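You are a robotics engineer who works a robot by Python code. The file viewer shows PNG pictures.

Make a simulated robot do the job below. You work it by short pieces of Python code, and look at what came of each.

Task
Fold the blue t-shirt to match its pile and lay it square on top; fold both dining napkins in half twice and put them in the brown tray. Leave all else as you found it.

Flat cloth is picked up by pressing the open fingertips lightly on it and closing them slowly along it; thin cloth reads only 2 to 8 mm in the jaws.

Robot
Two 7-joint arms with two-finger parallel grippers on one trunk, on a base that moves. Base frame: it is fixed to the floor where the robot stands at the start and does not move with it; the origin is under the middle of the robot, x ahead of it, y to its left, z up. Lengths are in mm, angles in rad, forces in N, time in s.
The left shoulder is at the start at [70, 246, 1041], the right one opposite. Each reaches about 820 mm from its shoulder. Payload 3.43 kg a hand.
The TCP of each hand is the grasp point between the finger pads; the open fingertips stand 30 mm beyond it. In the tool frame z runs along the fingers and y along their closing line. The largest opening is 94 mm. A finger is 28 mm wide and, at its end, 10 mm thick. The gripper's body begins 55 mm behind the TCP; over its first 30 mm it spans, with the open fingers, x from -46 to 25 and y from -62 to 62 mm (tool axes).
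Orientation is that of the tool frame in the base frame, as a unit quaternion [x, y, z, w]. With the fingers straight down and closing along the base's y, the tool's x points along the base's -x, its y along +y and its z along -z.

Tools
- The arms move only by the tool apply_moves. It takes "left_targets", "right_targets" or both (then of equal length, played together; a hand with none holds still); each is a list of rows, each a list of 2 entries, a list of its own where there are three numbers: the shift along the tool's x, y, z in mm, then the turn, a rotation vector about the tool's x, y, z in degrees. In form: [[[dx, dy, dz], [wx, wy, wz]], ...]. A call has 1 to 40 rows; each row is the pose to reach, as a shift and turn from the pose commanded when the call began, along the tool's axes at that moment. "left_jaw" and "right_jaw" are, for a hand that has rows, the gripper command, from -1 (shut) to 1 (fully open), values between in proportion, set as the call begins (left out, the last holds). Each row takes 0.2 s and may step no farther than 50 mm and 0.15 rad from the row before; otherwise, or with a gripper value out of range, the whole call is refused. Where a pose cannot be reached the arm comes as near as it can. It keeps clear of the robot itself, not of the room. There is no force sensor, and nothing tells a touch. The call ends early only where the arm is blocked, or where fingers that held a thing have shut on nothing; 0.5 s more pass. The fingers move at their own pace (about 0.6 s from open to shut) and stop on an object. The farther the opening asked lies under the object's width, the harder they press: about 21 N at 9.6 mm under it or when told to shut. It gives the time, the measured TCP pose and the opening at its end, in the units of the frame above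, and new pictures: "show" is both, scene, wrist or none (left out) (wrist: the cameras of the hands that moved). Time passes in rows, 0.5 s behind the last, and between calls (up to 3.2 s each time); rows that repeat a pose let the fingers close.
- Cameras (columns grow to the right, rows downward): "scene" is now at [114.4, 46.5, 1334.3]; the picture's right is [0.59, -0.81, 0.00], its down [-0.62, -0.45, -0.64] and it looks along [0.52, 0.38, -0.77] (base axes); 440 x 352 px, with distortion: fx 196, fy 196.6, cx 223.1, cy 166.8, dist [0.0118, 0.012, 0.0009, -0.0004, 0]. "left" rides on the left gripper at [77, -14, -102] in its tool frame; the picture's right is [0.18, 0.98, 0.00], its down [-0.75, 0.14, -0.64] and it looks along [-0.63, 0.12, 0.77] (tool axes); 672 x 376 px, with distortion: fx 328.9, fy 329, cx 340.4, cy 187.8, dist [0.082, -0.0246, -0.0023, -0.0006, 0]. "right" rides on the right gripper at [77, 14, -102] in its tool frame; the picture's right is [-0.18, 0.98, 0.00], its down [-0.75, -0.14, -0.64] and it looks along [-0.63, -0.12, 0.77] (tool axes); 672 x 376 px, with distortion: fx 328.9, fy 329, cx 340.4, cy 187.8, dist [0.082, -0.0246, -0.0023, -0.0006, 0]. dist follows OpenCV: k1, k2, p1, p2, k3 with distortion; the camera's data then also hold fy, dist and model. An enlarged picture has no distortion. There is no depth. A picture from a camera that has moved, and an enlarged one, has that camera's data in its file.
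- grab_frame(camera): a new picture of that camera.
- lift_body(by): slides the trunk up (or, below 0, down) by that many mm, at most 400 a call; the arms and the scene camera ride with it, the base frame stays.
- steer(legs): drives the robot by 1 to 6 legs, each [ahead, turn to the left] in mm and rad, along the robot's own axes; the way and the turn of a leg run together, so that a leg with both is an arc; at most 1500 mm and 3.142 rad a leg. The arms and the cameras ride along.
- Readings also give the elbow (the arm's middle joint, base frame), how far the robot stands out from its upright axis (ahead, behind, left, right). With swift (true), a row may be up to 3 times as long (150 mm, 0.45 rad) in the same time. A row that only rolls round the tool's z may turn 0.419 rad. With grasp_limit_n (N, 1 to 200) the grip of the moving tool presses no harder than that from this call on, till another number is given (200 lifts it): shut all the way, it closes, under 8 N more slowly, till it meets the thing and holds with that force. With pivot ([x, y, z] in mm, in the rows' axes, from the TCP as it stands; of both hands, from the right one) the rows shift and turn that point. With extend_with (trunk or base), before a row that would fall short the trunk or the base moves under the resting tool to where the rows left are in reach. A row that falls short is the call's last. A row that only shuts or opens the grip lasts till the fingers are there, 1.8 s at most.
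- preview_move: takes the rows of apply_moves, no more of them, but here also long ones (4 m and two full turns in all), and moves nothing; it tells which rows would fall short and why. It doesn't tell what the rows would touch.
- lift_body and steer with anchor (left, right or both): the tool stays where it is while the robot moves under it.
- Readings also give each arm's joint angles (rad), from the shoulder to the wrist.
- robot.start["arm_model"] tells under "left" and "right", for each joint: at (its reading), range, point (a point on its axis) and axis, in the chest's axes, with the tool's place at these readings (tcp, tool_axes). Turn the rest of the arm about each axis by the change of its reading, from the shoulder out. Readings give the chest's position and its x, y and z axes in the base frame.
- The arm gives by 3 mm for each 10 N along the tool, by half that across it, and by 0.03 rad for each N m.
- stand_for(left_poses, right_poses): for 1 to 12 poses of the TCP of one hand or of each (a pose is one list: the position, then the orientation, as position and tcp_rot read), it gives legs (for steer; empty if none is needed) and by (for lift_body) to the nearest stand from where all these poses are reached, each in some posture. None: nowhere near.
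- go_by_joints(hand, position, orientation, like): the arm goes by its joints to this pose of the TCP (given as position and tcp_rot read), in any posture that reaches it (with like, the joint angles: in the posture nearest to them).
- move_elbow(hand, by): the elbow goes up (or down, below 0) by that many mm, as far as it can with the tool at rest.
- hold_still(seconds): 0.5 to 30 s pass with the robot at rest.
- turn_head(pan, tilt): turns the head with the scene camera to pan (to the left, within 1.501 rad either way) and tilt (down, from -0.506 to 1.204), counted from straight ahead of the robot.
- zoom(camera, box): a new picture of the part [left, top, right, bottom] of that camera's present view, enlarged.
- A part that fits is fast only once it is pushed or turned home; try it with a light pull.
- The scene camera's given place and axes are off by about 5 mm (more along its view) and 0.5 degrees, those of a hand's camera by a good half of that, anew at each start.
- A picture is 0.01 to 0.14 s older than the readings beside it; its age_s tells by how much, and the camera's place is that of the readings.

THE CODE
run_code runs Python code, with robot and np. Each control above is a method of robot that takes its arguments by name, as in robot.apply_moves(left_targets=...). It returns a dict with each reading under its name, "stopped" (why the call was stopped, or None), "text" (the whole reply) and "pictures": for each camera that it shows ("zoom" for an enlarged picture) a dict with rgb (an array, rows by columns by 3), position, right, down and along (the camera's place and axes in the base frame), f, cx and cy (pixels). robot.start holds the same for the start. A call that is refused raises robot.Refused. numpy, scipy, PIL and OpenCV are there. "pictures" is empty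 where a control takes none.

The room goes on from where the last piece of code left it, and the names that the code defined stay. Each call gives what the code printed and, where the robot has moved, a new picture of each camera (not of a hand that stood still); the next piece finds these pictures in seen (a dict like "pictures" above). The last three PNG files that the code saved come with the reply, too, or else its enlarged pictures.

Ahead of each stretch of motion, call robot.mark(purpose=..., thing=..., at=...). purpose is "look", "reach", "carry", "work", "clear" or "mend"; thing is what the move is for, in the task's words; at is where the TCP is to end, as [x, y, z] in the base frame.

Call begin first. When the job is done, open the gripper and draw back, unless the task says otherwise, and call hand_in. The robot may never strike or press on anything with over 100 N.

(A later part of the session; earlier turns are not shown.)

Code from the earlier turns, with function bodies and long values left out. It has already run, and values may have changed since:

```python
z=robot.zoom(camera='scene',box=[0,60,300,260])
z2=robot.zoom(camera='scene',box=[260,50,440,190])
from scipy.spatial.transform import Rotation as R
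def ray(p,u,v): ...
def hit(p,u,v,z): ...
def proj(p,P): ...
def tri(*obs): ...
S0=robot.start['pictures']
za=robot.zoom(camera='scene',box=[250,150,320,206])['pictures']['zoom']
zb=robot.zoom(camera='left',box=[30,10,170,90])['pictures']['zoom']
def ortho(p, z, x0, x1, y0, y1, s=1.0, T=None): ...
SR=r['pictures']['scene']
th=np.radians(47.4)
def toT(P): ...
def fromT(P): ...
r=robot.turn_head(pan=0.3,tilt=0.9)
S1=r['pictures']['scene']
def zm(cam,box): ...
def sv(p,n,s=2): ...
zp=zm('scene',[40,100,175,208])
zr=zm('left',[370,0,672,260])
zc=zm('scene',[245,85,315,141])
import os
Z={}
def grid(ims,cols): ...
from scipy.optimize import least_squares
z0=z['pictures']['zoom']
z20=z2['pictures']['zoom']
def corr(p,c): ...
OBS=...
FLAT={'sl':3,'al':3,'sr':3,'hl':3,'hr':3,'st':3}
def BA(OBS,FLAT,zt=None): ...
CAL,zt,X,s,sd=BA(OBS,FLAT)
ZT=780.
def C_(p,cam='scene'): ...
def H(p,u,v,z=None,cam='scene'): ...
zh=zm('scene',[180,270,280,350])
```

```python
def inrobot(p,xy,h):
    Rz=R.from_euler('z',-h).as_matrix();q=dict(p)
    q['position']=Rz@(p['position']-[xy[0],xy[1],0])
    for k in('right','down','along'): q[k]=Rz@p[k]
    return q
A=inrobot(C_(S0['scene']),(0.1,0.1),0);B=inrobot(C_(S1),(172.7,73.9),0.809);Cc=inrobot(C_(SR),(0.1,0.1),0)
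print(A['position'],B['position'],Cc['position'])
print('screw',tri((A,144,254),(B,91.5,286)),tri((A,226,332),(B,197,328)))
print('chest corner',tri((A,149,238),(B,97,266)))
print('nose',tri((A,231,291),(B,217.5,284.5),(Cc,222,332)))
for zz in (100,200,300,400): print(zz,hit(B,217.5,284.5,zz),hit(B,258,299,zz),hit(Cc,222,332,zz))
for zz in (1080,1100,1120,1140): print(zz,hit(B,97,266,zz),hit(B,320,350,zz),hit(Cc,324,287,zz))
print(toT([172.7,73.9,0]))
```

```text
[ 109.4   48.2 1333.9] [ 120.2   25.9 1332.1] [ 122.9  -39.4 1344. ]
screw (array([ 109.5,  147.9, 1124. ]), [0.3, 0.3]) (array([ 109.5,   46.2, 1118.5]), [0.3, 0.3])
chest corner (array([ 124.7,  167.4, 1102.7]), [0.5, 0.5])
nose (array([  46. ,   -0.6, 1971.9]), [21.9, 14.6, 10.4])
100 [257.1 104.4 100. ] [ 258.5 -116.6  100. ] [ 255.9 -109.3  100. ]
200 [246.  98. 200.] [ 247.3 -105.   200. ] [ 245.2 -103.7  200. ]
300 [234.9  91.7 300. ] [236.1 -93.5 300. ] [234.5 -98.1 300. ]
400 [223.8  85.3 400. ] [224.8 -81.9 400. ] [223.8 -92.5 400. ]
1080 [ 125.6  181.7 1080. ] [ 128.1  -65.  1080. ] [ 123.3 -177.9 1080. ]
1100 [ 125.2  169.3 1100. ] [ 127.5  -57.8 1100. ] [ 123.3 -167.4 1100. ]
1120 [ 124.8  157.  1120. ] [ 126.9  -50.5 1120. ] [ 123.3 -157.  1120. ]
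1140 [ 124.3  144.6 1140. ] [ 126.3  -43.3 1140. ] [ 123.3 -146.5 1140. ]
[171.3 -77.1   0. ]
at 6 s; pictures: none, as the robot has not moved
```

```python
src=r'''
AM=robot.start['arm_model']
RT=R.from_euler('z',th).as_matrix()   # T -> base
def rotm(a,t):
    K=np.array([[0,-a[2],a[1]],[a[2],0,-a[0]],[-a[1],a[0],0]]);return np.eye(3)+np.sin(t)*K+(1-np.cos(t))*K@K
MOD={}
for h in('left','right'):
    m=AM[h];ax=np.array(m['axis']);ax/=np.linalg.norm(ax,axis=1)[:,None]
    MOD[h]=dict(at=np.array(m['at']),rng=np.array(m['range']),pt=np.array(m['point']),ax=ax,tcp=np.array(m['tcp']),R=np.array(m['tool_axes']).T)
def fk(h,q):
    m=MOD[h];Rc=np.eye(3);t=np.zeros(3);P=[];A=[]
    for i in range(7):
        P.append(Rc@m['pt'][i]+t);A.append(Rc@m['ax'][i])
        Ri=rotm(m['ax'][i],q[i]-m['at'][i]);t=Rc@(m['pt'][i]-Ri@m['pt'][i])+t;Rc=Rc@Ri
    return Rc@m['tcp']+t,Rc@m['R'],np.array(P),np.array(A)
def ik(h,p,Rm,q0,it=60,mid=0.0):
    m=MOD[h];q=np.array(q0,float);lo,hi=m['rng'].T
    for k in range(it):
        x,Rx,P,A=fk(h,q)
        e=np.r_[(p-x)/300,R.from_matrix(Rm@Rx.T).as_rotvec()]
        if np.linalg.norm(e)<1e-4 and (mid==0 or k>it-5): break
        J=np.vstack([np.cross(A,x-P).T/300,A.T])
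        Ji=J.T@np.linalg.inv(J@J.T+1e-3*np.eye(6))
        dq=Ji@e
        if mid and k<it-10: dq+=(np.eye(7)-Ji@J)@(-mid*((q-(lo+hi)/2)/((hi-lo)/2))**5)
        dq*=min(1,0.3/np.abs(dq).max())
        q=np.clip(q+dq,lo+0.02,hi-0.02)
    x,Rx,P,A=fk(h,q)
    return q,np.linalg.norm(p-x),np.linalg.norm(R.from_matrix(Rm@Rx.T).as_rotvec()),P
def tochest(pT,RmT,base):  # base=(Tx,Ty,heading in T,chest z)
    Rz=R.from_euler('z',-base[2]).as_matrix()
    return Rz@(np.array(pT,float)-[base[0],base[1],base[3]]),Rz@RmT
def ori(yaw=0,tilt=0,tdir=0):
    """fingers down; yaw: 0 = camera toward -x (T), closing along y. Then the fingers lean by tilt toward azimuth tdir (deg)."""
    R0=np.array([[-1,0,0],[0,1,0],[0,0,-1.]])
    a=np.radians(tdir)
    return R.from_rotvec(np.radians(tilt)*np.array([np.sin(a),-np.cos(a),0])).as_matrix()@R.from_euler('z',yaw,degrees=True).as_matrix()@R0
CMD={};LAST={}
def meas(r,h): return toT(r[h+'_position']),RT.T@R.from_quat(r[h+'_tcp_rot']).as_matrix()
def sync(r,hs=('left','right')):
    for h in hs: CMD[h]=meas(r,h)
    LAST.update({k:v for k,v in r.items() if k!='pictures'})
def tip(h,r=None):
    p,Rm=meas(r or LAST,h);return p+30*Rm[:,2]
def basepose():
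    c=toT(LAST['chest position']);a=LAST['chest axes'][0]
    return (c[0],c[1],np.arctan2(a[1],a[0])-th,c[2])
def status(r=None):
    r=r or LAST
    print('t',r.get('clock'),'stopped',r.get('stopped'),'base',np.array(basepose())*[1,1,57.3,1])
    for h in('left','right'):
        print(' ',h,'tip',tip(h,r),'cmd',CMD[h][0]+30*CMD[h][1][:,2],'w',r[h+'_width'],'q',np.round(r[h+'_joint angles'],2).tolist(),'elb',toT(r[h+'_elbow']).round())
from scipy.interpolate import PchipInterpolator
from scipy.spatial.transform import Slerp
def plan(W,step=45,rstep=0.135,start=None,smooth=True):
    """W: {hand:[(tip xyz,Rm),...]} equal lengths; step may be a list per segment. returns {hand:[(tcp,Rm)]}"""
    hs=list(W);n=len(W[hs[0]]);st=np.broadcast_to(step,(n,))
    PP={};RR={}
    for h in hs:
        p0,R0=(start or CMD)[h]
        PP[h]=np.array([p0+30*R0[:,2]]+[np.array(w[0],float) for w in W[h]])
        Rs=[R0]
        for w in W[h]: Rs.append(Rs[-1] if w[1] is None else w[1])
        RR[h]=R.from_matrix(np.array(Rs))
    seg=np.array([max(1e-3,*[max(np.linalg.norm(PP[h][i+1]-PP[h][i])/st[i],(RR[h][i].inv()*RR[h][i+1]).magnitude()/rstep) for h in hs]) for i in range(n)])
    k=np.r_[0,np.cumsum(seg)];u=np.unique(np.r_[np.linspace(0,k[-1],600),k]);u=np.clip(u,0,k[-1])
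    def ev(h,u):
        P=PchipInterpolator(k,PP[h])(u) if smooth and n>1 else np.stack([np.interp(u,k,PP[h][:,j]) for j in range(3)],1)
        Q=Slerp(k,RR[h])(u);return P-30*Q.as_matrix()[:,:,2],Q
    su=st[np.clip(np.searchsorted(k,(u[1:]+u[:-1])/2)-1,0,n-1)]
    d=np.full(len(u)-1,1e-9)
    for h in hs:
        P,Q=ev(h,u);d=np.maximum(d,np.maximum(np.linalg.norm(np.diff(P,axis=0),axis=1)/su,(Q[:-1].inv()*Q[1:]).magnitude()/rstep))
    s=np.r_[0,np.cumsum(d)];N=max(1,int(np.ceil(s[-1]-1e-6)))
    uu=np.clip(np.interp(np.linspace(0,s[-1],N+1)[1:],s,u),0,k[-1])
    out={}
    for h in hs:
        P,Q=ev(h,uu);out[h]=list(zip(P,Q.as_matrix()))
    return out
def rows(h,poses):
    p0,R0=CMD[h]
    return [[(R0.T@(p-p0)).round(2).tolist(),np.degrees(R.from_matrix(R0.T@Rm).as_rotvec()).round(3).tolist()] for p,Rm in poses]
def prev(PL):
    n=len(next(iter(PL.values())));idx=list(range(n)) if n<=40 else np.linspace(0,n-1,40).round().astype(int)
    r=robot.preview_move(**{h+'_targets':rows(h,[PL[h][i] for i in idx]) for h in PL});print(n,'rows:',r['text']);return r
def run(PL,jaw={},**kw):
    n=len(next(iter(PL.values())))
    for i in range(0,n,40):
        a={h+'_targets':rows(h,PL[h][i:i+40]) for h in PL}
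        if i==0: a.update({h+'_jaw':float(jaw[h]) for h in jaw})
        r=robot.apply_moves(**a,**kw)
        LAST.update({k:v for k,v in r.items() if k!='pictures'})
        if r['stopped']:
            print('STOPPED',r['stopped']);sync(r,list(PL));return r
        for h in PL: CMD[h]=PL[h][i:i+40][-1]
    return r
def go(W,jaw={},step=45,smooth=True,rstep=0.135,**kw): return run(plan(W,step,rstep,smooth=smooth),jaw,**kw)
def jw(mm): return float(np.clip(mm/94*2-1,-1,1))
def grip(jaw,n=1,**kw): return run({h:[CMD[h]]*n for h in jaw},jaw,**kw)
def mark(purpose,thing,pT): robot.mark(purpose=purpose,thing=thing,at=[float(v) for v in fromT(pT).round()])
def simik(h,poses,base,q0,verbose=3,mid=0.05):
    q=np.array(q0);worst=0
    for i,(p,Rm) in enumerate(poses):
        pc,Rc=tochest(p,Rm,base);q,e,er,P=ik(h,pc,Rc,q,it=25,mid=mid);worst=max(worst,e)
        if verbose and (i%verbose==0 or i==len(poses)-1): print(h,i,p.round(),'q',q.round(2).tolist(),'err',round(e,1),round(er,2),'elb',P[3].round())
    return q,worst
'''
exec(src);open('lib.py','w').write(src)
sync(r);status()
for h in('left','right'):
    x,Rx,P,A=fk(h,LAST[h+'_joint angles']);print(x,tochest(*CMD[h],basepose())[0])
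b=list(basepose());b[3]+=219
for h,sg,q0s in(('left',1,[LAST['left_joint angles']]),('right',-1,[LAST['right_joint angles'],[2.45,.707,.956,1.859,-1.487,-1.737,.37]])):
  for q0 in q0s:
   for yaw in (-90*sg,90*sg):
    y=-69.5+sg*228
    W={h:[((478,y,850),ori(yaw)),((478,y,782),None),((470,y,1000),ori(yaw,15)),((440,y,1450),ori(yaw,60)),((700,y,1170),ori(yaw,55)),((900,y,950),ori(yaw,50))]}
    print('----',h,yaw);simik(h,plan(W)[h],b,q0,verbose=8)
```

```text
t 6.3 stopped None base [ 171.1  -77.4   -1.1 1040.5]
  left tip [654.1 246.5 954.7] cmd [654.1 246.5 954.7] w 93.9 q [2.64, 0.99, 0.64, 1.8, -0.5, -1.83, 1.1] elb [ 354.  398. 1181.]
  right tip [ 627.3 -253.9  965.8] cmd [ 627.3 -253.9  965.8] w 93.9 q [2.45, 0.7, 0.96, 1.86, 1.66, 1.74, -2.77] elb [ 397. -497. 1211.]
[476.7 332.5 -55.5] [476.8 332.8 -55.8]
[ 459.3 -168.2  -44.3] [ 459.4 -168.   -44.7]
---- left -90
left 0 [627. 233. 984.] q [2.18, 1.08, 0.6, 1.97, -1.11, -1.28, 0.95] err 0.0 0.0 elb [207. 494.  66.]
left 8 [488. 164. 923.] q [1.94, 1.21, 0.62, 2.4, -1.6, -1.27, 0.39] err 0.0 0.0 elb [190. 511.  21.]
left 16 [466. 158. 974.] q [2.02, 1.56, 0.62, 2.49, -1.78, -1.53, 0.13] err 83.2 0.2 elb [ 99. 536. -13.]
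left 24 [ 432.  158. 1327.] q [2.35, 1.47, 2.06, 2.49, -0.17, -2.36, 0.55] err 35.3 0.12 elb [100. 531.  50.]
left 32 [ 545.  158. 1326.] q [2.26, 1.5, 1.76, 2.49, -1.09, -1.88, 0.17] err 48.1 0.14 elb [105. 533.  36.]
left 40 [ 787.  158. 1067.] q [1.69, 1.04, 1.22, 1.96, -2.25, -1.07, 0.09] err 0.0 0.0 elb [240. 482.  10.]
left 43 [877. 158. 969.] q [1.52, 0.72, 1.16, 1.41, -2.33, -0.75, 0.01] err 0.0 0.0 elb [305. 416. -24.]
---- left 90
left 0 [627. 233. 984.] q [2.21, 1.06, 0.56, 1.97, -1.09, -1.25, 1.2] err 0.0 0.0 elb [210. 491.  73.]
left 8 [489. 164. 925.] q [2.1, 1.11, 0.46, 2.4, -1.59, -1.16, 2.79] err 0.0 0.0 elb [205. 499.  49.]
left 16 [467. 158. 967.] q [0.56, 1.53, 2.07, 2.49, -1.77, -1.56, 2.98] err 70.1 0.18 elb [102. 534. -24.]
left 24 [ 432.  158. 1322.] q [2.33, 1.49, 2.09, 2.49, -0.21, -2.33, 2.98] err 44.0 0.56 elb [ 95. 533.  44.]
left 32 [ 543.  158. 1328.] q [2.8, 1.49, 1.23, 2.49, -1.08, -1.84, 2.98] err 47.8 0.18 elb [ 96. 533.  44.]
left 40 [ 787.  158. 1068.] q [0.93, 1.01, 2.09, 1.96, -2.28, -1.29, 2.96] err 0.0 0.0 elb [220. 478. -94.]
left 43 [877. 158. 969.] q [0.96, 0.72, 1.98, 1.41, -2.41, -0.97, 2.75] err 0.0 0.0 elb [ 270.  417. -125.]
---- right 90
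right 0 [ 604. -261.  995.] q [2.07, 0.73, 0.79, 2.03, 1.4, 1.22, -2.5] err 0.0 0.0 elb [ 282. -423.   92.]
right 8 [ 488. -295.  929.] q [2.3, 0.45, 0.26, 2.38, 1.32, 0.57, -2.96] err 0.0 0.0 elb [ 285. -365.  156.]
right 16 [ 467. -298.  967.] q [2.6, 0.04, 0.14, 2.49, 0.42, 0.3, -2.07] err 73.5 0.14 elb [ 245. -254.  232.]
right 24 [ 432. -298. 1322.] q [2.95, 0.61, 0.03, 2.49, -0.47, -1.24, -0.23] err 259.7 1.08 elb [ 145. -411.  228.]
right 32 [ 543. -298. 1328.] q [2.27, 1.37, 1.73, 2.49, -1.11, -1.87, 0.25] err 38.1 0.11 elb [ 134. -524.   60.]
right 40 [ 787. -298. 1068.] q [1.68, 0.93, 1.23, 1.92, -2.24, -1.09, 0.13] err 0.0 0.0 elb [ 264. -463.   12.]
right 43 [ 877. -298.  969.] q [1.52, 0.62, 1.15, 1.36, -2.31, -0.75, 0.02] err 0.0 0.0 elb [ 321. -391.  -25.]
---- right -90
right 0 [ 604. -261.  995.] q [2.07, 0.73, 0.79, 2.03, 1.4, 1.22, -2.23] err 0.0 0.0 elb [ 282. -423.   91.]
right 8 [ 487. -295.  926.] q [1.92, 1.02, 0.68, 2.38, 0.91, 1.22, -0.92] err 0.0 0.0 elb [ 235. -484.   35.]
right 16 [ 466. -298.  974.] q [2.04, 1.29, 0.63, 2.49, 0.57, 1.42, -0.56] err 67.7 0.16 elb [ 167. -520.   23.]
right 24 [ 432. -298. 1327.] q [2.56, 1.37, 1.82, 2.49, 1.29, 2.22, -1.07] err 32.5 0.11 elb [ 112. -524.   77.]
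right 32 [ 545. -298. 1326.] q [2.29, 1.37, 1.7, 2.49, 0.84, 1.86, -0.93] err 38.8 0.11 elb [ 133. -524.   61.]
right 40 [ 787. -298. 1067.] q [1.67, 0.94, 1.24, 1.92, 0.31, 1.09, -0.47] err 0.0 0.0 elb [ 264. -463.   10.]
right 43 [ 877. -298.  969.] q [1.47, 0.63, 1.23, 1.36, 0.42, 0.78, -0.43] err 0.0 0.0 elb [ 318. -395.  -35.]
---- right 90
right 0 [ 604. -261.  995.] q [2.02, 0.76, 0.84, 2.03, -1.08, -1.26, 1.34] err 0.0 0.0 elb [ 281. -429.   81.]
right 8 [ 488. -295.  929.] q [1.87, 1.06, 0.74, 2.38, -1.55, -1.27, 0.5] err 0.0 0.0 elb [ 229. -488.   26.]
right 16 [ 467. -298.  967.] q [1.95, 1.29, 0.7, 2.49, -1.78, -1.42, 0.26] err 59.2 0.14 elb [ 171. -519.   15.]
right 24 [ 432. -298. 1322.] q [2.52, 1.37, 1.84, 2.49, -0.28, -2.22, 0.5] err 35.9 0.12 elb [ 113. -525.   74.]
right 32 [ 543. -298. 1328.] q [2.26, 1.36, 1.74, 2.49, -1.11, -1.87, 0.25] err 38.0 0.11 elb [ 134. -524.   60.]
right 40 [ 787. -298. 1068.] q [1.68, 0.94, 1.23, 1.92, -2.24, -1.09, 0.12] err 0.0 0.0 elb [ 264. -463.   11.]
right 43 [ 877. -298.  969.] q [1.52, 0.62, 1.16, 1.36, -2.31, -0.75, 0.02] err 0.0 0.0 elb [ 321. -392.  -25.]
---- right -90
right 0 [ 604. -261.  995.] q [2.06, 0.73, 0.8, 2.03, -1.07, -1.22, 1.58] err 0.0 0.0 elb [ 282. -424.   90.]
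right 8 [ 487. -295.  926.] q [2.12, 0.83, 0.46, 2.38, -1.56, -0.99, 2.9] err 0.0 0.0 elb [ 259. -451.   85.]
right 16 [ 466. -298.  974.] q [0.1, 1.27, 2.55, 2.49, -1.71, -1.86, 2.98] err 56.6 0.24 elb [ 105. -518.  -99.]
right 24 [ 432. -298. 1327.] q [2.95, 1.39, 1.33, 2.49, -0.34, -2.08, 2.98] err 28.1 0.43 elb [  92. -526.   78.]
right 32 [ 545. -298. 1326.] q [2.95, 1.33, 1.01, 2.49, -1.14, -1.67, 2.98] err 35.9 0.22 elb [ 103. -522.   87.]
right 40 [ 787. -298. 1067.] q [0.89, 0.87, 2.14, 1.92, -2.3, -1.36, 2.93] err 0.0 0.0 elb [ 239. -452. -116.]
right 43 [ 877. -298.  969.] q [0.97, 0.62, 1.99, 1.36, -2.43, -1.0, 2.74] err 0.0 0.0 elb [ 284. -391. -133.]
at 6 s; pictures: none, as the robot has not moved
```

```python
c0=-69.5
for dz in (0,120):
  b=list(basepose());b[3]+=dz
  for h,sg,q0 in(('left',1,LAST['left_joint angles']),):
    y=c0+sg*228;yaw=-90*sg
    W={h:[((478,y,850),ori(yaw)),((478,y,782),None),((540,y,900),ori(yaw,5)),((600,y,1130),ori(yaw,30)),((540,y,1340),ori(yaw,55)),((435,y,1440),ori(yaw,65)),((700,y,1170),ori(yaw,55)),((900,y,950),ori(yaw,50))]}
    print('----',dz,h,yaw);simik(h,plan(W)[h],b,q0,verbose=3)
    if dz==0: prev(plan(W))
```

```text
---- 0 left -90
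left 0 [627. 233. 984.] q [2.63, 1.09, 0.72, 1.92, -0.51, -1.91, 1.11] err 0.0 0.0 elb [163. 493. 122.]
left 3 [557. 198. 973.] q [2.5, 1.29, 0.98, 2.21, -0.5, -2.08, 1.04] err 0.0 0.0 elb [146. 517.  74.]
left 6 [509. 174. 947.] q [2.33, 1.38, 1.15, 2.42, -0.52, -2.09, 0.81] err 0.0 0.0 elb [137. 525.  47.]
left 9 [482. 161. 908.] q [2.18, 1.43, 1.2, 2.49, -0.67, -2.0, 0.45] err 17.2 0.05 elb [131. 529.  30.]
left 12 [478. 158. 823.] q [1.94, 1.45, 1.08, 2.49, -1.1, -1.77, 0.12] err 31.6 0.09 elb [132. 530.   9.]
left 15 [533. 158. 919.] q [2.13, 1.33, 1.25, 2.41, -0.76, -1.93, 0.14] err 0.0 0.0 elb [156. 521.  43.]
left 18 [ 572.  158. 1046.] q [2.33, 1.23, 1.41, 2.25, -0.59, -2.08, 0.17] err 0.0 0.0 elb [163. 509.  82.]
left 21 [ 583.  158. 1177.] q [2.49, 1.11, 1.54, 2.04, -0.52, -2.2, 0.18] err 0.0 0.0 elb [164. 492. 124.]
left 24 [ 544.  158. 1303.] q [2.68, 1.0, 1.66, 1.86, -0.47, -2.34, 0.21] err 0.0 0.0 elb [149. 474. 163.]
left 27 [ 467.  158. 1409.] q [2.9, 0.87, 1.72, 1.64, -0.35, -2.52, 0.27] err 0.0 0.0 elb [115. 448. 204.]
left 30 [ 448.  158. 1415.] q [2.88, 0.87, 1.82, 1.67, -0.32, -2.61, 0.36] err 0.0 0.0 elb [118. 449. 203.]
left 33 [ 542.  158. 1322.] q [2.59, 1.04, 1.82, 1.95, -0.68, -2.27, 0.18] err 0.0 0.0 elb [155. 481. 150.]
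left 36 [ 636.  158. 1228.] q [2.34, 1.12, 1.72, 2.06, -1.06, -1.93, 0.0] err 0.0 0.0 elb [177. 494. 109.]
left 39 [ 728.  158. 1132.] q [2.13, 1.09, 1.57, 2.01, -1.41, -1.61, -0.13] err 0.0 0.0 elb [205. 490.  84.]
left 42 [ 818.  158. 1035.] q [1.95, 0.97, 1.42, 1.79, -1.67, -1.31, -0.23] err 0.0 0.0 elb [247. 468.  66.]
left 44 [877. 158. 969.] q [1.84, 0.83, 1.35, 1.55, -1.76, -1.1, -0.32] err 0.0 0.0 elb [281. 439.  52.]
45 rows: left hand would fall short: row 9, 10, 11, 12, 13 (row 9: joint 4 at its end (1 is at the shoulder); short by 15.0 mm and 0.122 rad; another posture of the arm reaches the last pose; with extend_with the robot looks for a place from which the rows are in reach)
---- 120 left -90
left 0 [627. 233. 984.] q [2.42, 1.14, 0.65, 2.01, -0.86, -1.58, 1.02] err 0.0 0.0 elb [178. 502.  87.]
left 3 [557. 198. 973.] q [2.33, 1.32, 0.78, 2.29, -0.95, -1.71, 0.89] err 0.0 0.0 elb [150. 522.  48.]
left 6 [509. 174. 947.] q [2.18, 1.4, 0.86, 2.47, -1.07, -1.71, 0.64] err 0.0 0.0 elb [139. 528.  25.]
left 9 [482. 161. 908.] q [2.03, 1.4, 0.85, 2.49, -1.27, -1.62, 0.3] err 19.0 0.05 elb [143. 527.  14.]
left 12 [478. 158. 823.] q [1.79, 1.26, 0.77, 2.43, -1.62, -1.35, 0.07] err 0.0 0.0 elb [179. 516.   2.]
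left 15 [533. 158. 919.] q [2.01, 1.3, 0.92, 2.42, -1.28, -1.55, 0.02] err 0.0 0.0 elb [169. 519.  27.]
left 18 [ 572.  158. 1046.] q [2.22, 1.33, 1.15, 2.43, -1.05, -1.76, 0.07] err 0.0 0.0 elb [152. 521.  48.]
left 21 [ 583.  158. 1177.] q [2.37, 1.31, 1.41, 2.36, -0.87, -1.93, 0.12] err 0.0 0.0 elb [146. 518.  71.]
left 24 [ 544.  158. 1303.] q [2.52, 1.26, 1.67, 2.29, -0.68, -2.13, 0.22] err 0.0 0.0 elb [136. 512.  97.]
left 27 [ 467.  158. 1409.] q [2.73, 1.15, 1.84, 2.15, -0.42, -2.39, 0.38] err 0.0 0.0 elb [120. 499. 135.]
left 30 [ 448.  158. 1415.] q [2.73, 1.16, 1.91, 2.17, -0.38, -2.44, 0.44] err 0.0 0.0 elb [118. 500. 134.]
left 33 [ 542.  158. 1322.] q [2.41, 1.3, 1.84, 2.38, -0.86, -2.06, 0.2] err 0.0 0.0 elb [135. 517.  83.]
left 36 [ 636.  158. 1228.] q [2.16, 1.32, 1.62, 2.38, -1.36, -1.72, 0.05] err 0.0 0.0 elb [153. 519.  57.]
left 39 [ 728.  158. 1132.] q [1.95, 1.2, 1.43, 2.19, -1.76, -1.41, -0.03] err 0.0 0.0 elb [193. 506.  45.]
left 42 [ 818.  158. 1035.] q [1.78, 0.99, 1.3, 1.85, -2.0, -1.11, -0.09] err 0.0 0.0 elb [250. 473.  31.]
left 44 [877. 158. 969.] q [1.68, 0.8, 1.24, 1.54, -2.07, -0.9, -0.16] err 0.0 0.0 elb [291. 435.  13.]
at 6 s; pictures: scene
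```

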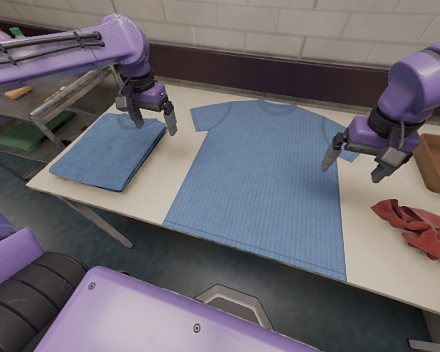

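```python
yL,yR=158.,-297.
mark('reach','blue t-shirt hem corners',(481,yL,870))
r=robot.steer(legs=[[-80,0.019]]);sync(r);status()
b=basepose()
pc,Rc=tochest((481,yR,875),ori(90),b)
q,e,er,P=ik('right',pc,Rc,[2.1,0.9,0.9,2.1,-1.1,-1.6,0.2],mid=0.05);print(q.round(2).tolist(),e,P[3])
def quat(Rm): return R.from_matrix(RT@Rm).as_quat().tolist()
mark('reach','blue t-shirt right hem corner',(481,yR,875))
r=robot.go_by_joints(hand='right',position=fromT((481,yR,875)).tolist(),orientation=quat(ori(90)),like=q.tolist());sync(r,['right']);status()
mark('reach','blue t-shirt left hem corner',(481,yL,875))
r=go({'left':[((481,yL,845),ori(-90))]},jaw={'left':jw(56)});status()
```

```text
t 8.1 stopped None base [  91.1  -76.2    0.  1040.5]
  left tip [567.9 256.8 954.7] cmd [567.9 256.8 954.7] w 93.9 q [2.64, 0.99, 0.64, 1.8, -0.5, -1.83, 1.1] elb [ 265.  403. 1181.]
  right tip [ 550.6 -244.2  965.9] cmd [ 550.6 -244.2  965.9] w 93.9 q [2.45, 0.7, 0.96, 1.86, 1.66, 1.74, -2.77] elb [ 325. -491. 1211.]
[2.18, 1.11, 1.01, 2.26, -0.86, -1.69, 0.0] 3.727472246908974e-13 [ 202.2 -495.1   73.1]
t 12.3 stopped None base [  91.2  -76.3    0.  1040.4]
  left tip [568.  256.8 954.7] cmd [567.9 256.8 954.7] w 93.9 q [2.64, 0.99, 0.64, 1.8, -0.5, -1.83, 1.1] elb [ 265.  403. 1181.]
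  right tip [ 481.4 -297.   844.6] cmd [ 481.4 -297.   844.6] w 93.9 q [2.13, 1.13, 1.07, 2.26, -0.87, -1.72, 0.02] elb [ 294. -574. 1106.]
t 15.2 stopped None base [  91.3  -76.4    0.  1041.5]
  left tip [481.2 157.4 844.9] cmd [481. 158. 845.] w 56.1 q [2.3, 1.12, 0.87, 2.26, -0.86, -1.64, -0.06] elb [ 282.  421. 1125.]
  right tip [ 481.3 -297.   844.6] cmd [ 481.4 -297.   844.6] w 93.9 q [2.12, 1.13, 1.06, 2.26, -0.87, -1.71, 0.02] elb [ 294. -574. 1107.]
at 15 s; pictures: scene, right, left
```

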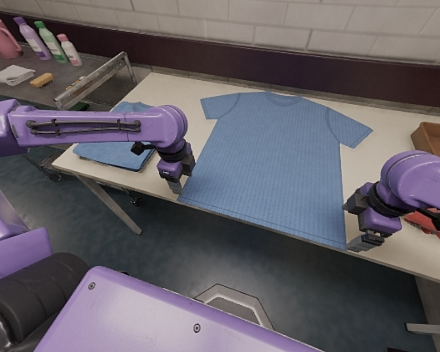

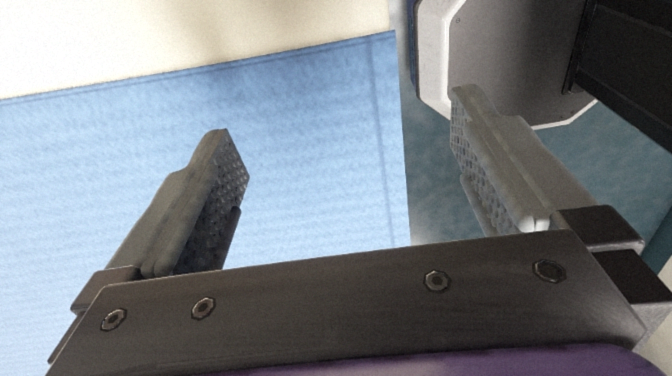

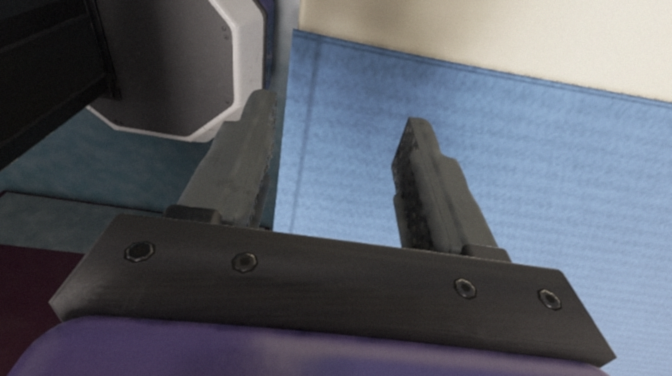

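```python
PL_,PR_=seen['left'],seen['right'];S2=seen['scene']
Z['l2']=zm('left',[240,0,380,80]);Z['r2']=zm('right',[320,0,460,80])
sv(grid([Z['l2']['rgb'],Z['r2']['rgb']],2),'a.png',1)
def PJ(p,PT,cam='scene'): return proj(C_(p,cam),fromT(PT))
bx,by=91.3,-76.4
for zz in (600,700,780,850,900,1000):
    print(zz,PJ(PL_,[[bx+125,by,zz],[bx+125,by-170,zz],[bx+60,by,zz]],'left').round().tolist())
for zz in (200,250,300,350):
    print(zz,H(PL_,108,97,zz,'left')-[bx,by,0],H(PR_,574,90,zz,'right')-[bx,by,0],H(PL_,262,75,zz,'left')-[bx,by,0],H(PR_,420,92,zz,'right')-[bx,by,0])
print(H(PL_,294,29,None,'left'),H(PR_,395,30,None,'right'))
a=PL_['rgb'].astype(float);b_=PR_['rgb'].astype(float)
sv(np.vstack([(255*(a/255)**0.5).astype(np.uint8),(255*(b_/255)**0.5).astype(np.uint8)]),'b.png',1.3)
```

```text
600 [[113.0, 155.0], [138.0, 239.0], [57.0, 147.0]]
700 [[64.0, 206.0], [104.0, 292.0], [-6.0, 198.0]]
780 [[6.0, 266.0], [66.0, 350.0], [-78.0, 258.0]]
850 [[-66.0, 342.0], [23.0, 418.0], [-163.0, 333.0]]
900 [[-131.0, 416.0], [-15.0, 479.0], [-220.0, 397.0]]
1000 [[-24.0, 436.0], [-85.0, 616.0], [564.0, 57.0]]
200 [-110.  -150.3  200. ] [-113.   149.2  200. ] [250.3 -19.4 200. ] [245.2  79.1 200. ]
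250 [ -78.8 -120.7  250. ] [-81.5 120.3 250. ] [258.3   1.8 250. ] [253.6  54.8 250. ]
300 [-47.5 -91.1 300. ] [-50.   91.4 300. ] [266.4  23.  300. ] [262.   30.4 300. ]
350 [-16.3 -61.4 350. ] [-18.5  62.6 350. ] [274.5  44.2 350. ] [270.4   6.1 350. ]
[452.2 179.9 783. ] [ 446.6 -318.4  783. ]
at 15 s; pictures: a.png, b.png
```

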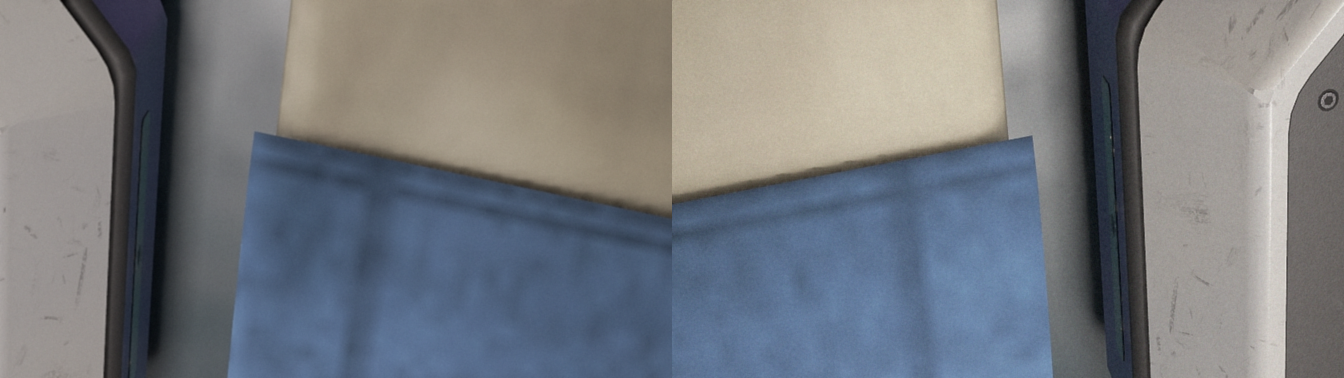

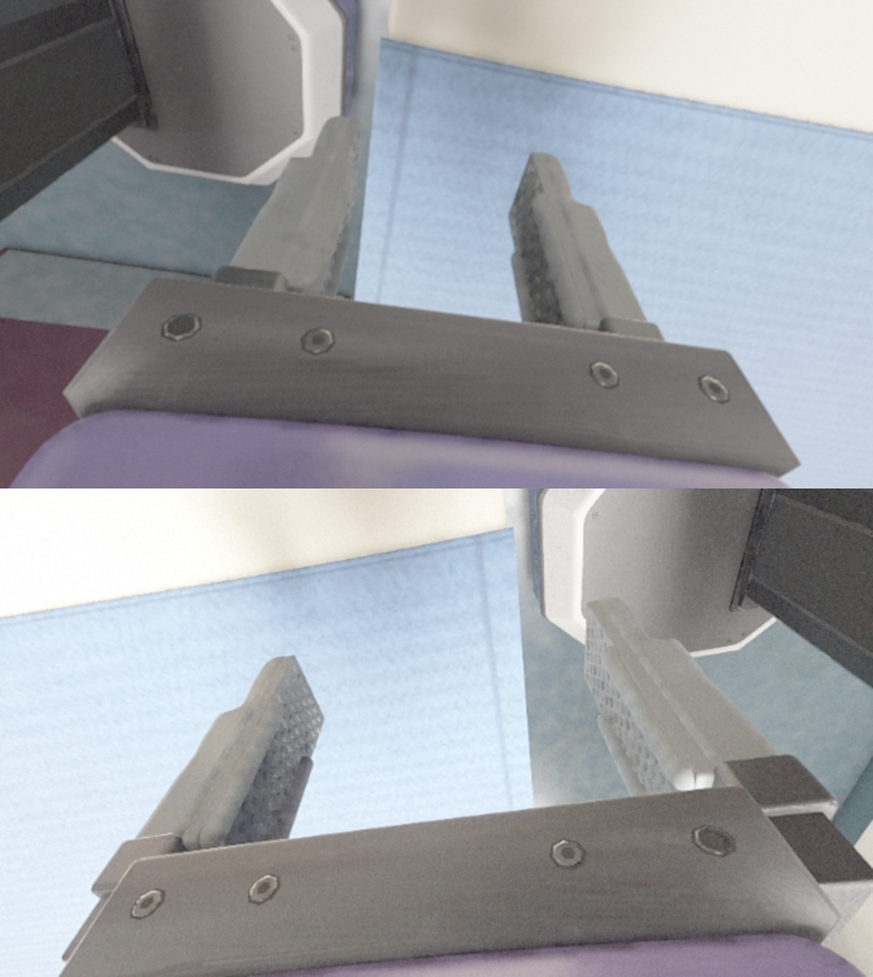

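```python
OBS+=[('hl','left',Z['l2'],254,131,2),('hr','right',Z['r2'],1033-672,136,2)]
CAL,zt,X,s,sd=BA(OBS,FLAT)
print('zt',zt,sd[18]);print(s.fun[:2*len(OBS)])
for n in X: print(n,toT(X[n]))
zc_=zt+3
yL,yR=161.,-299.;xL,xR=488.,484.
mark('reach','blue t-shirt hem corners',(xL,yL,zt+30))
r=go({'left':[((xL,yL,zt+14),ori(-90)),((xL,yL,zt+1),None)],'right':[((xR,yR,zt+14),ori(90)),((xR,yR,zt+1),None)]},jaw={'left':jw(48),'right':jw(48)},step=[25,7]);status()
```

```text
zt 779.0453898613954 2.47913644141345
[ 0.8 -0.   0.3  0.  -0.3  1.5 -0.5 -0.4 -0.2 -0.   0.5  0.6 -0.4  0.2 -0.7  0.3 -2.5  0.5  0.6 -0.3  0.5 -0.2  0.6  0.4  0.2 -0.2 -0.9 -0.3 -0.5  0.5  0.4
 -0.7  0.  -0.  -0.2 -0.5  0.3  0.1 -0.8 -0.1 -0.1  0.  -0.  -0. ]
al [865.8 177.3 781.8]
hl [450.9 178.9 781.7]
hr [ 447.3 -318.5  782. ]
rc [ 676.9 -406.3  780.5]
sl [847.6 223.  782.5]
sr [ 845.4 -370.7  782.2]
st [981.6 306.5 782.1]
t 16.4 stopped None base [  90.3  -76.3    0.  1040.9]
  left tip [488.4 160.7 782.6] cmd [488. 161. 780.] w 48.0 q [2.14, 1.1, 0.84, 2.23, -1.07, -1.48, -0.11] elb [ 300.  417. 1106.]
  right tip [ 483.4 -298.9  782.3] cmd [ 484. -299.  780.] w 47.7 q [1.99, 1.11, 1.0, 2.25, -1.08, -1.56, -0.03] elb [ 306. -571. 1089.]
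at 16 s; pictures: scene, right, left
```

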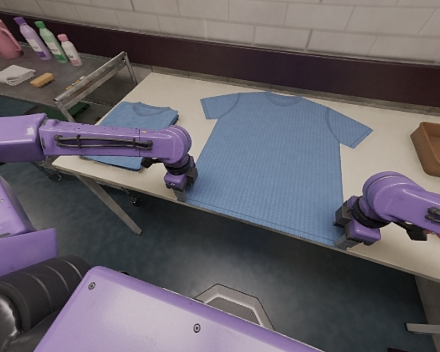

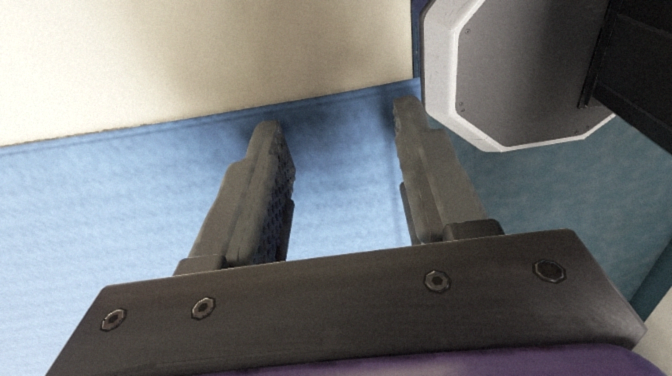

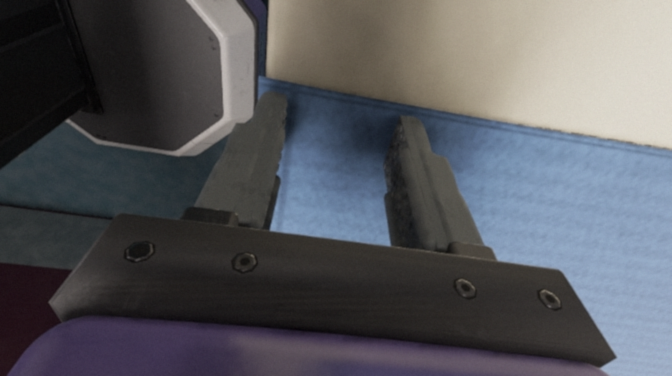

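```python
mark('work','blue t-shirt hem corners',(xL,yL,812))
r=grip({'left':-1,'right':-1},grasp_limit_n=21);status()
a=zm('left',[230,40,470,200]);b_=zm('right',[220,40,460,200]);sv(grid([a['rgb'],b_['rgb']],2),'a.png',1)
```

```text
t 18.3 stopped None base [  90.2  -76.5    0.  1040.6]
  left tip [487.9 160.1 782.7] cmd [488. 161. 780.] w 4.7 q [2.14, 1.11, 0.84, 2.24, -1.08, -1.48, -0.12] elb [ 298.  419. 1105.]
  right tip [ 483.3 -299.2  782.5] cmd [ 484. -299.  780.] w 3.7 q [2.0, 1.11, 0.99, 2.25, -1.08, -1.56, -0.03] elb [ 306. -571. 1089.]
at 18 s; pictures: scene, right, left, a.png
```

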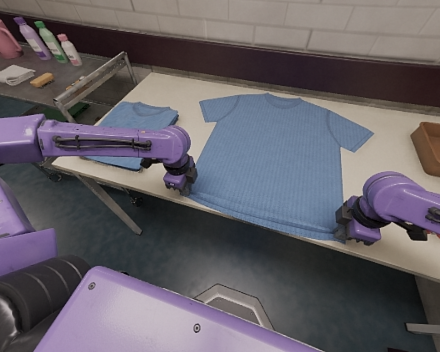

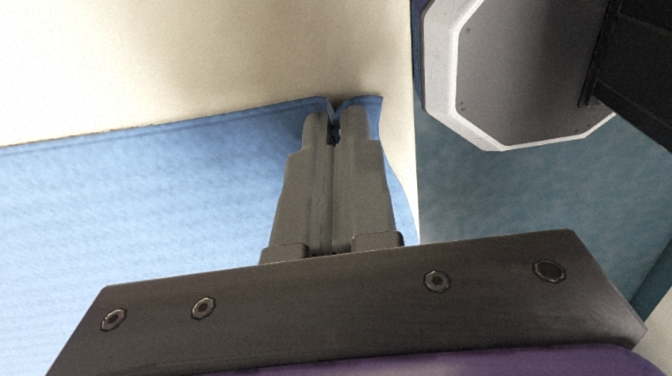

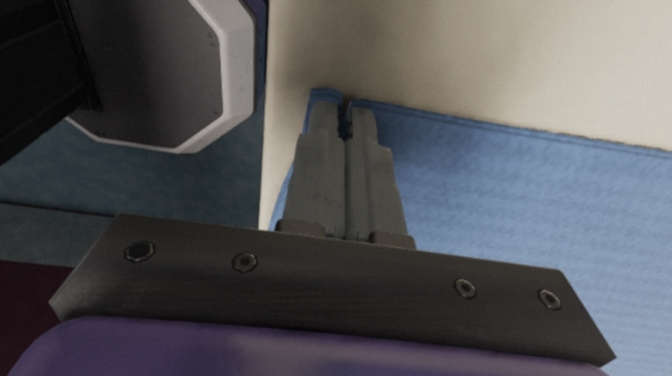

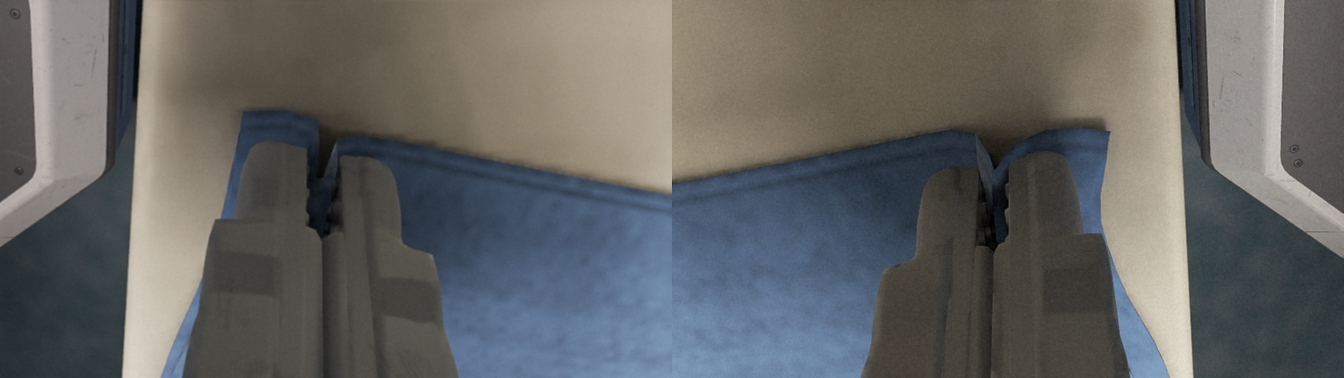

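```python
ZT=780.5
def both(pts,dy=0):
    return {'left':[((x,yL+dy,z),ori(-90,t)) for x,z,t in pts],'right':[((x,yR-dy,z),ori(90,t)) for x,z,t in pts]}
PL=plan(both([(490,850,0),(488,1000,10),(470,1200,35),(435,1440,58)],dy=2),step=[22,35,38,35])
prev(PL)
mark('work','blue t-shirt',(410,yL,1456))
k=10
r=run({h:PL[h][:k] for h in PL});status()
```

```text
20 rows: every row is in reach
t 23.3 stopped None base [  91.8  -76.5    0.  1040.9]
  left tip [ 482.8  162.8 1085.5] cmd [ 482.6  163.  1085.2] w 4.3 q [2.69, 1.15, 1.23, 2.15, -0.41, -2.11, 0.13] elb [ 233.  422. 1166.]
  right tip [ 482.7 -299.5 1085.9] cmd [ 482.6 -301.  1085.2] w 3.7 q [2.64, 1.1, 1.28, 2.15, -0.41, -2.1, 0.18] elb [ 244. -568. 1173.]
at 23 s; pictures: scene, right, left
```

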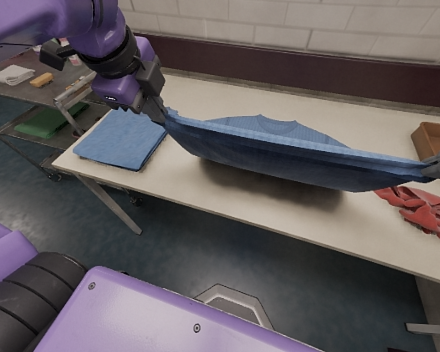

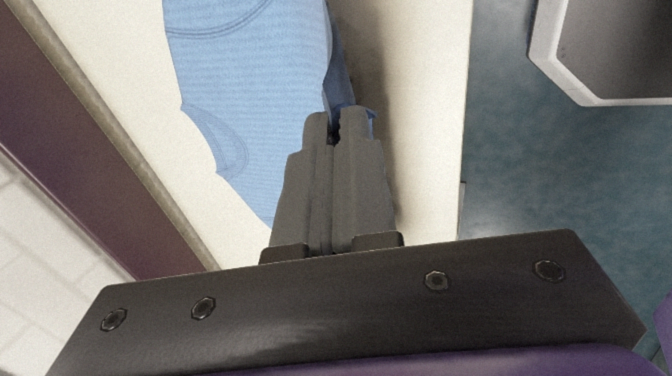

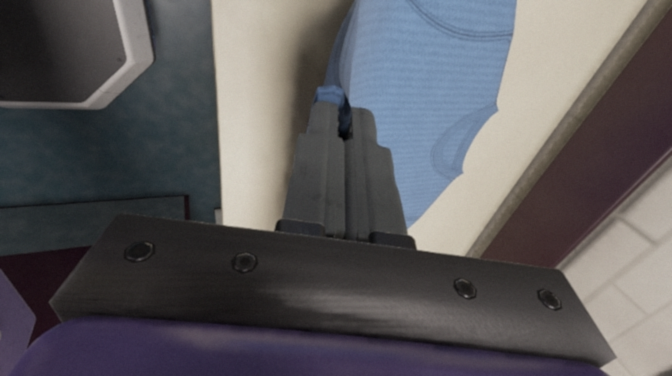

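```python
PLa,PRa=seen['left'],seen['right']
print('chest corner',[ (H(PLa,36,322,zz,'left')-[91.8,-76.5,0]).round() for zz in (880,920,960,1000)])
r=run({h:PL[h][k:] for h in PL});status()
```

```text
chest corner [array([ 125., -170.,  880.]), array([ 151., -110.,  920.]), array([176., -50., 960.]), array([ 202.,   10., 1000.])]
t 27.8 stopped None base [  91.   -76.5    0.  1040.5]
  left tip [ 433.5  162.7 1440.5] cmd [ 435.  163. 1440.] w 4.3 q [2.91, 0.72, 1.67, 1.36, -0.41, -2.49, 0.09] elb [ 213.  339. 1272.]
  right tip [ 433.6 -298.7 1440.7] cmd [ 435. -301. 1440.] w 3.7 q [2.88, 0.68, 1.71, 1.35, -0.39, -2.53, 0.15] elb [ 220. -481. 1278.]
at 28 s; pictures: scene, right, left
```

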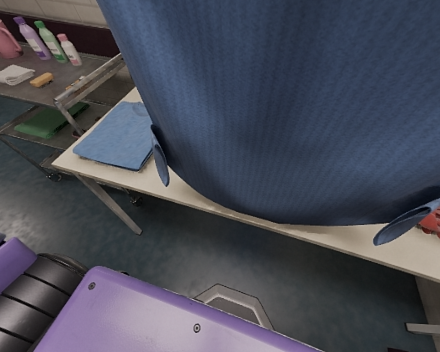

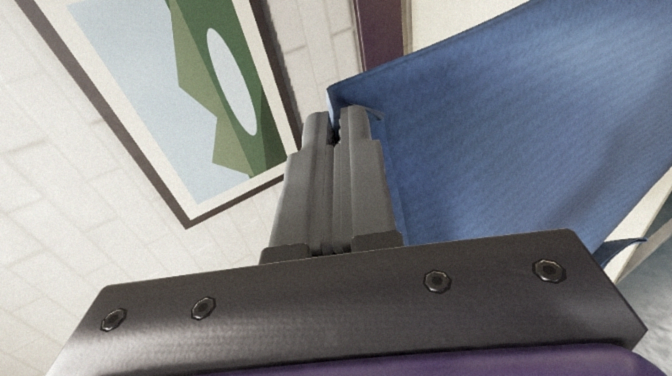

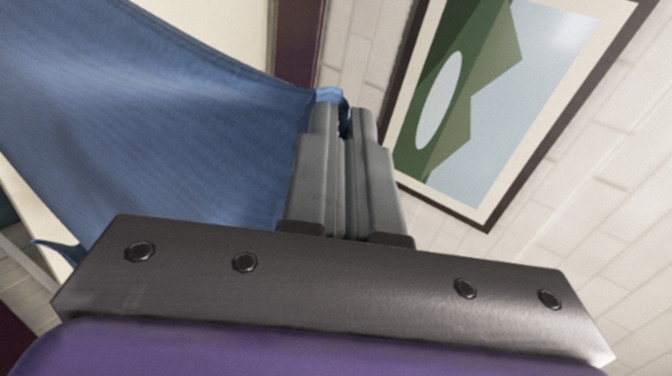

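```python
a=zm('scene',[140,110,440,280]);sv(a,'a.png',2.5)
S3=seen['scene']
for uv in [(283,223),(230,209),(330,225)]:
    print(uv,H(S3,*uv,781),H(S3,*uv,800))
b_=zm('left',[0,100,200,330]);sv(b_,'b.png',1.5)
```

```text
(283, 223) [ 474.4 -149.8  781. ] [ 465.4 -146.4  800. ]
(230, 209) [471.6   9.4 781. ] [462.7   7.4 800. ]
(330, 225) [ 508.4 -279.   781. ] [ 498.2 -271.2  800. ]
at 30 s; pictures: a.png, b.png
```

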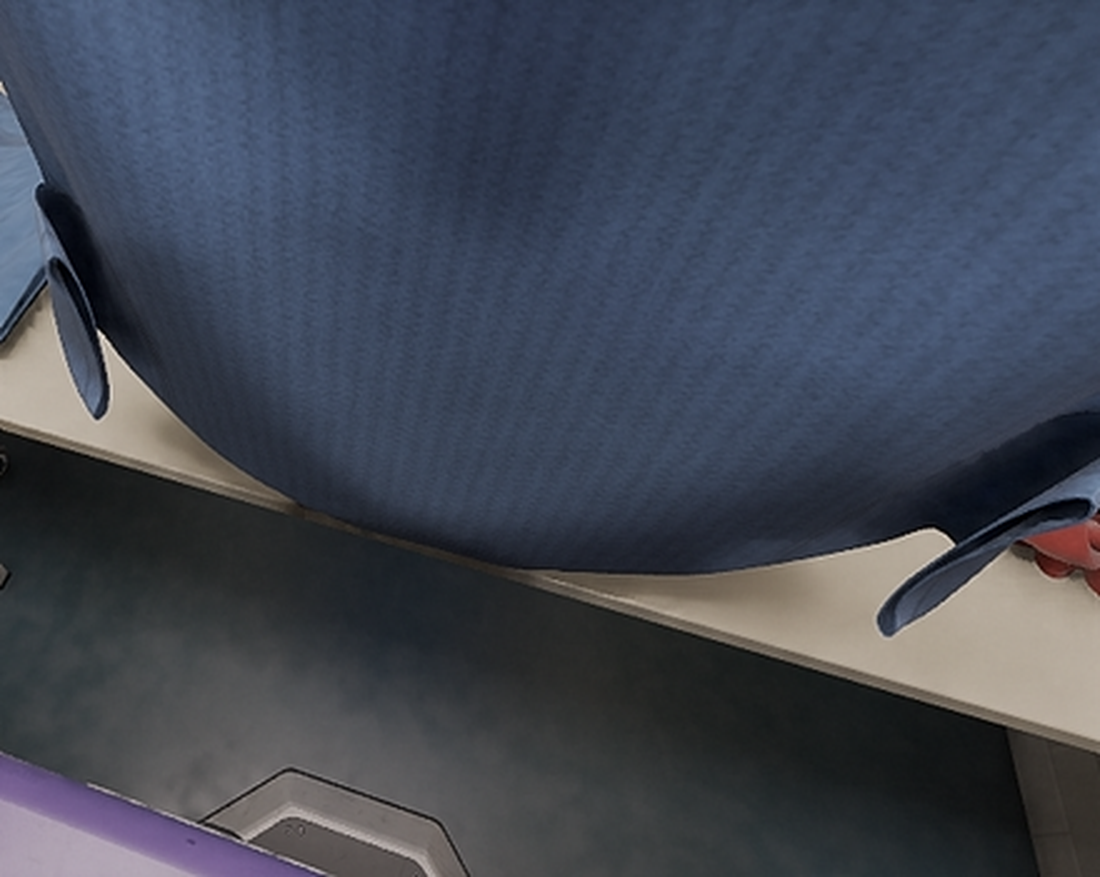

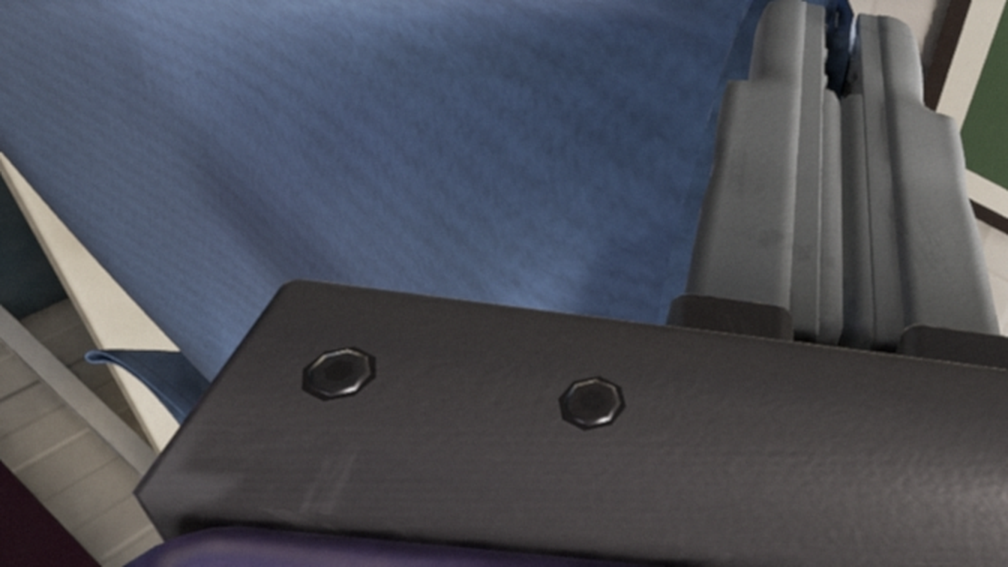

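```python
PL=plan(both([(412,1482,62)],dy=2),step=20);prev(PL)
mark('work','blue t-shirt',(386,yL,1496))
r=run(PL);status()
a=zm('scene',[140,110,440,280]);sv(a,'a.png',2.5)
```

```text
3 rows: every row is in reach
t 31.1 stopped None base [  91.5  -76.3    0.  1040.4]
  left tip [ 411.3  163.3 1481.4] cmd [ 412.  163. 1482.] w 4.3 q [2.98, 0.64, 1.68, 1.22, -0.43, -2.52, 0.04] elb [ 199.  319. 1288.]
  right tip [ 411.1 -298.4 1482.6] cmd [ 412. -301. 1482.] w 3.7 q [2.96, 0.6, 1.72, 1.2, -0.42, -2.55, 0.1] elb [ 205. -461. 1293.]
at 31 s; pictures: scene, right, left, a.png
```

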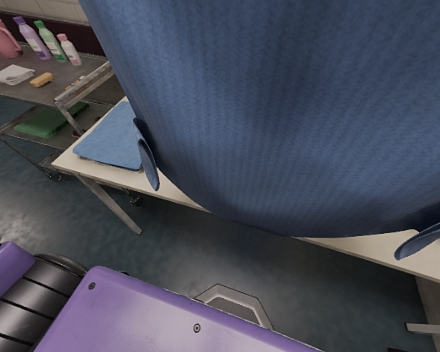

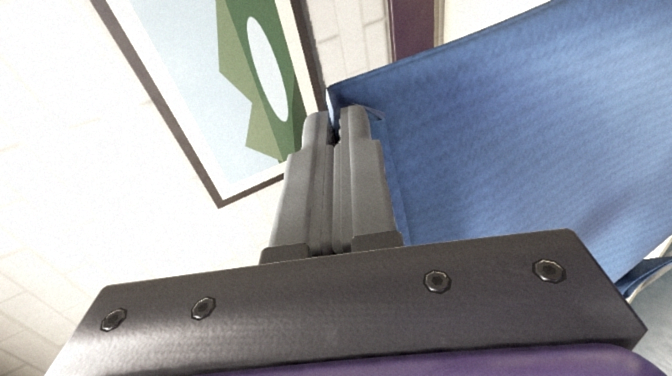

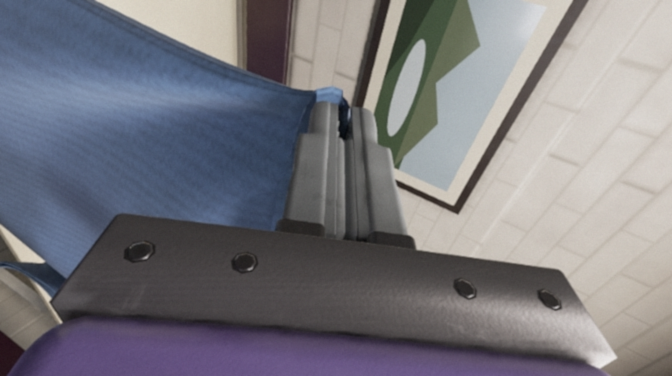

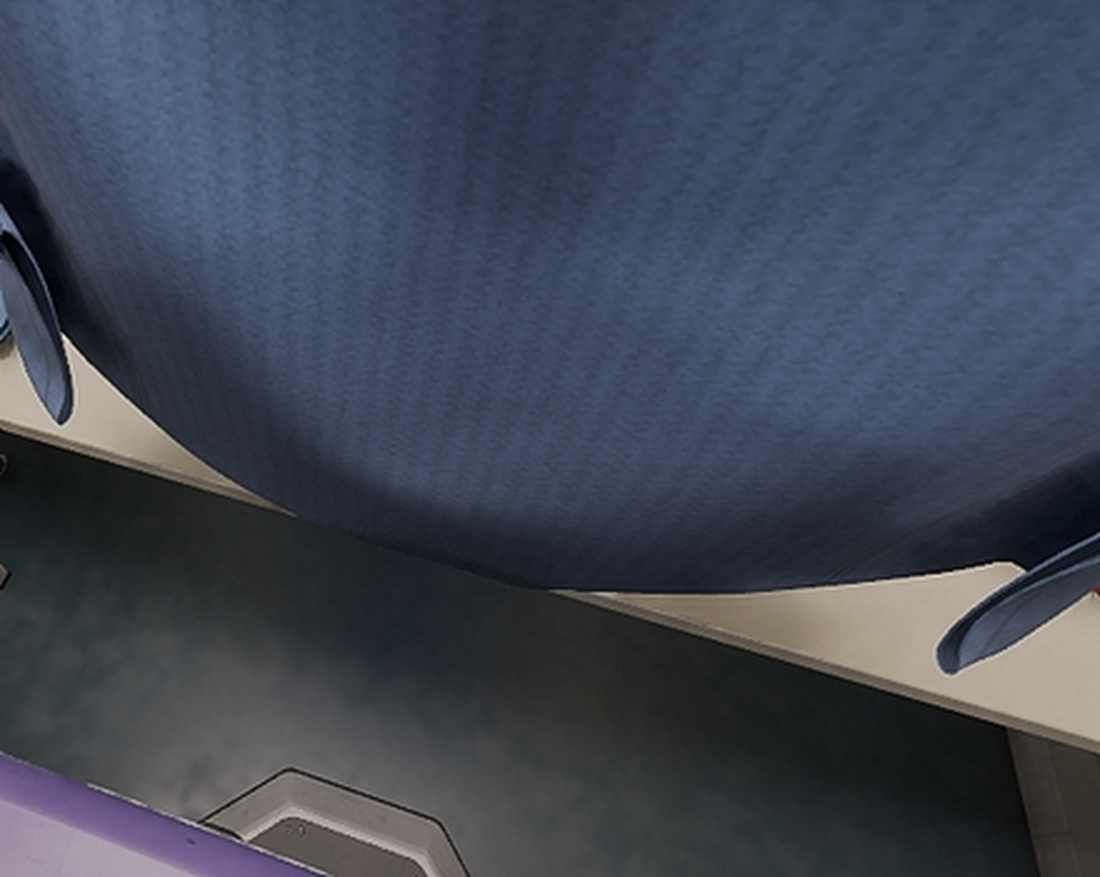

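```python
a=zm('scene',[190,180,330,260]);
def br(p,g=0.55): return (255*((p['rgb'] if isinstance(p,dict) else p)/255.)**g).astype(np.uint8)
sv(br(a),'a.png',2.5)
S3=seen['scene']
for uv in [(288,236),(222,221),(345,237),(415,229)]:
    print(uv,H(S3,*uv,781),H(S3,*uv,820),H(S3,*uv,860))
b_=zm('right',[520,150,672,340]);c_=zm('left',[0,150,150,340]);sv(grid([br(c_),br(b_)],2),'b.png',1)
```

```text
(288, 236) [ 441.  -167.2  781. ] [ 424.9 -158.9  820. ] [ 408.4 -150.5  860. ]
(222, 221) [428.4  21.5 781. ] [413.2  16.4 820. ] [397.6  11.2 860. ]
(345, 237) [ 485.1 -316.9  781. ] [ 465.9 -298.1  820. ] [ 446.2 -278.8  860. ]
(415, 229) [ 567.6 -500.6  781. ] [ 542.5 -468.8  820. ] [ 516.8 -436.2  860. ]
at 34 s; pictures: a.png, b.png
```

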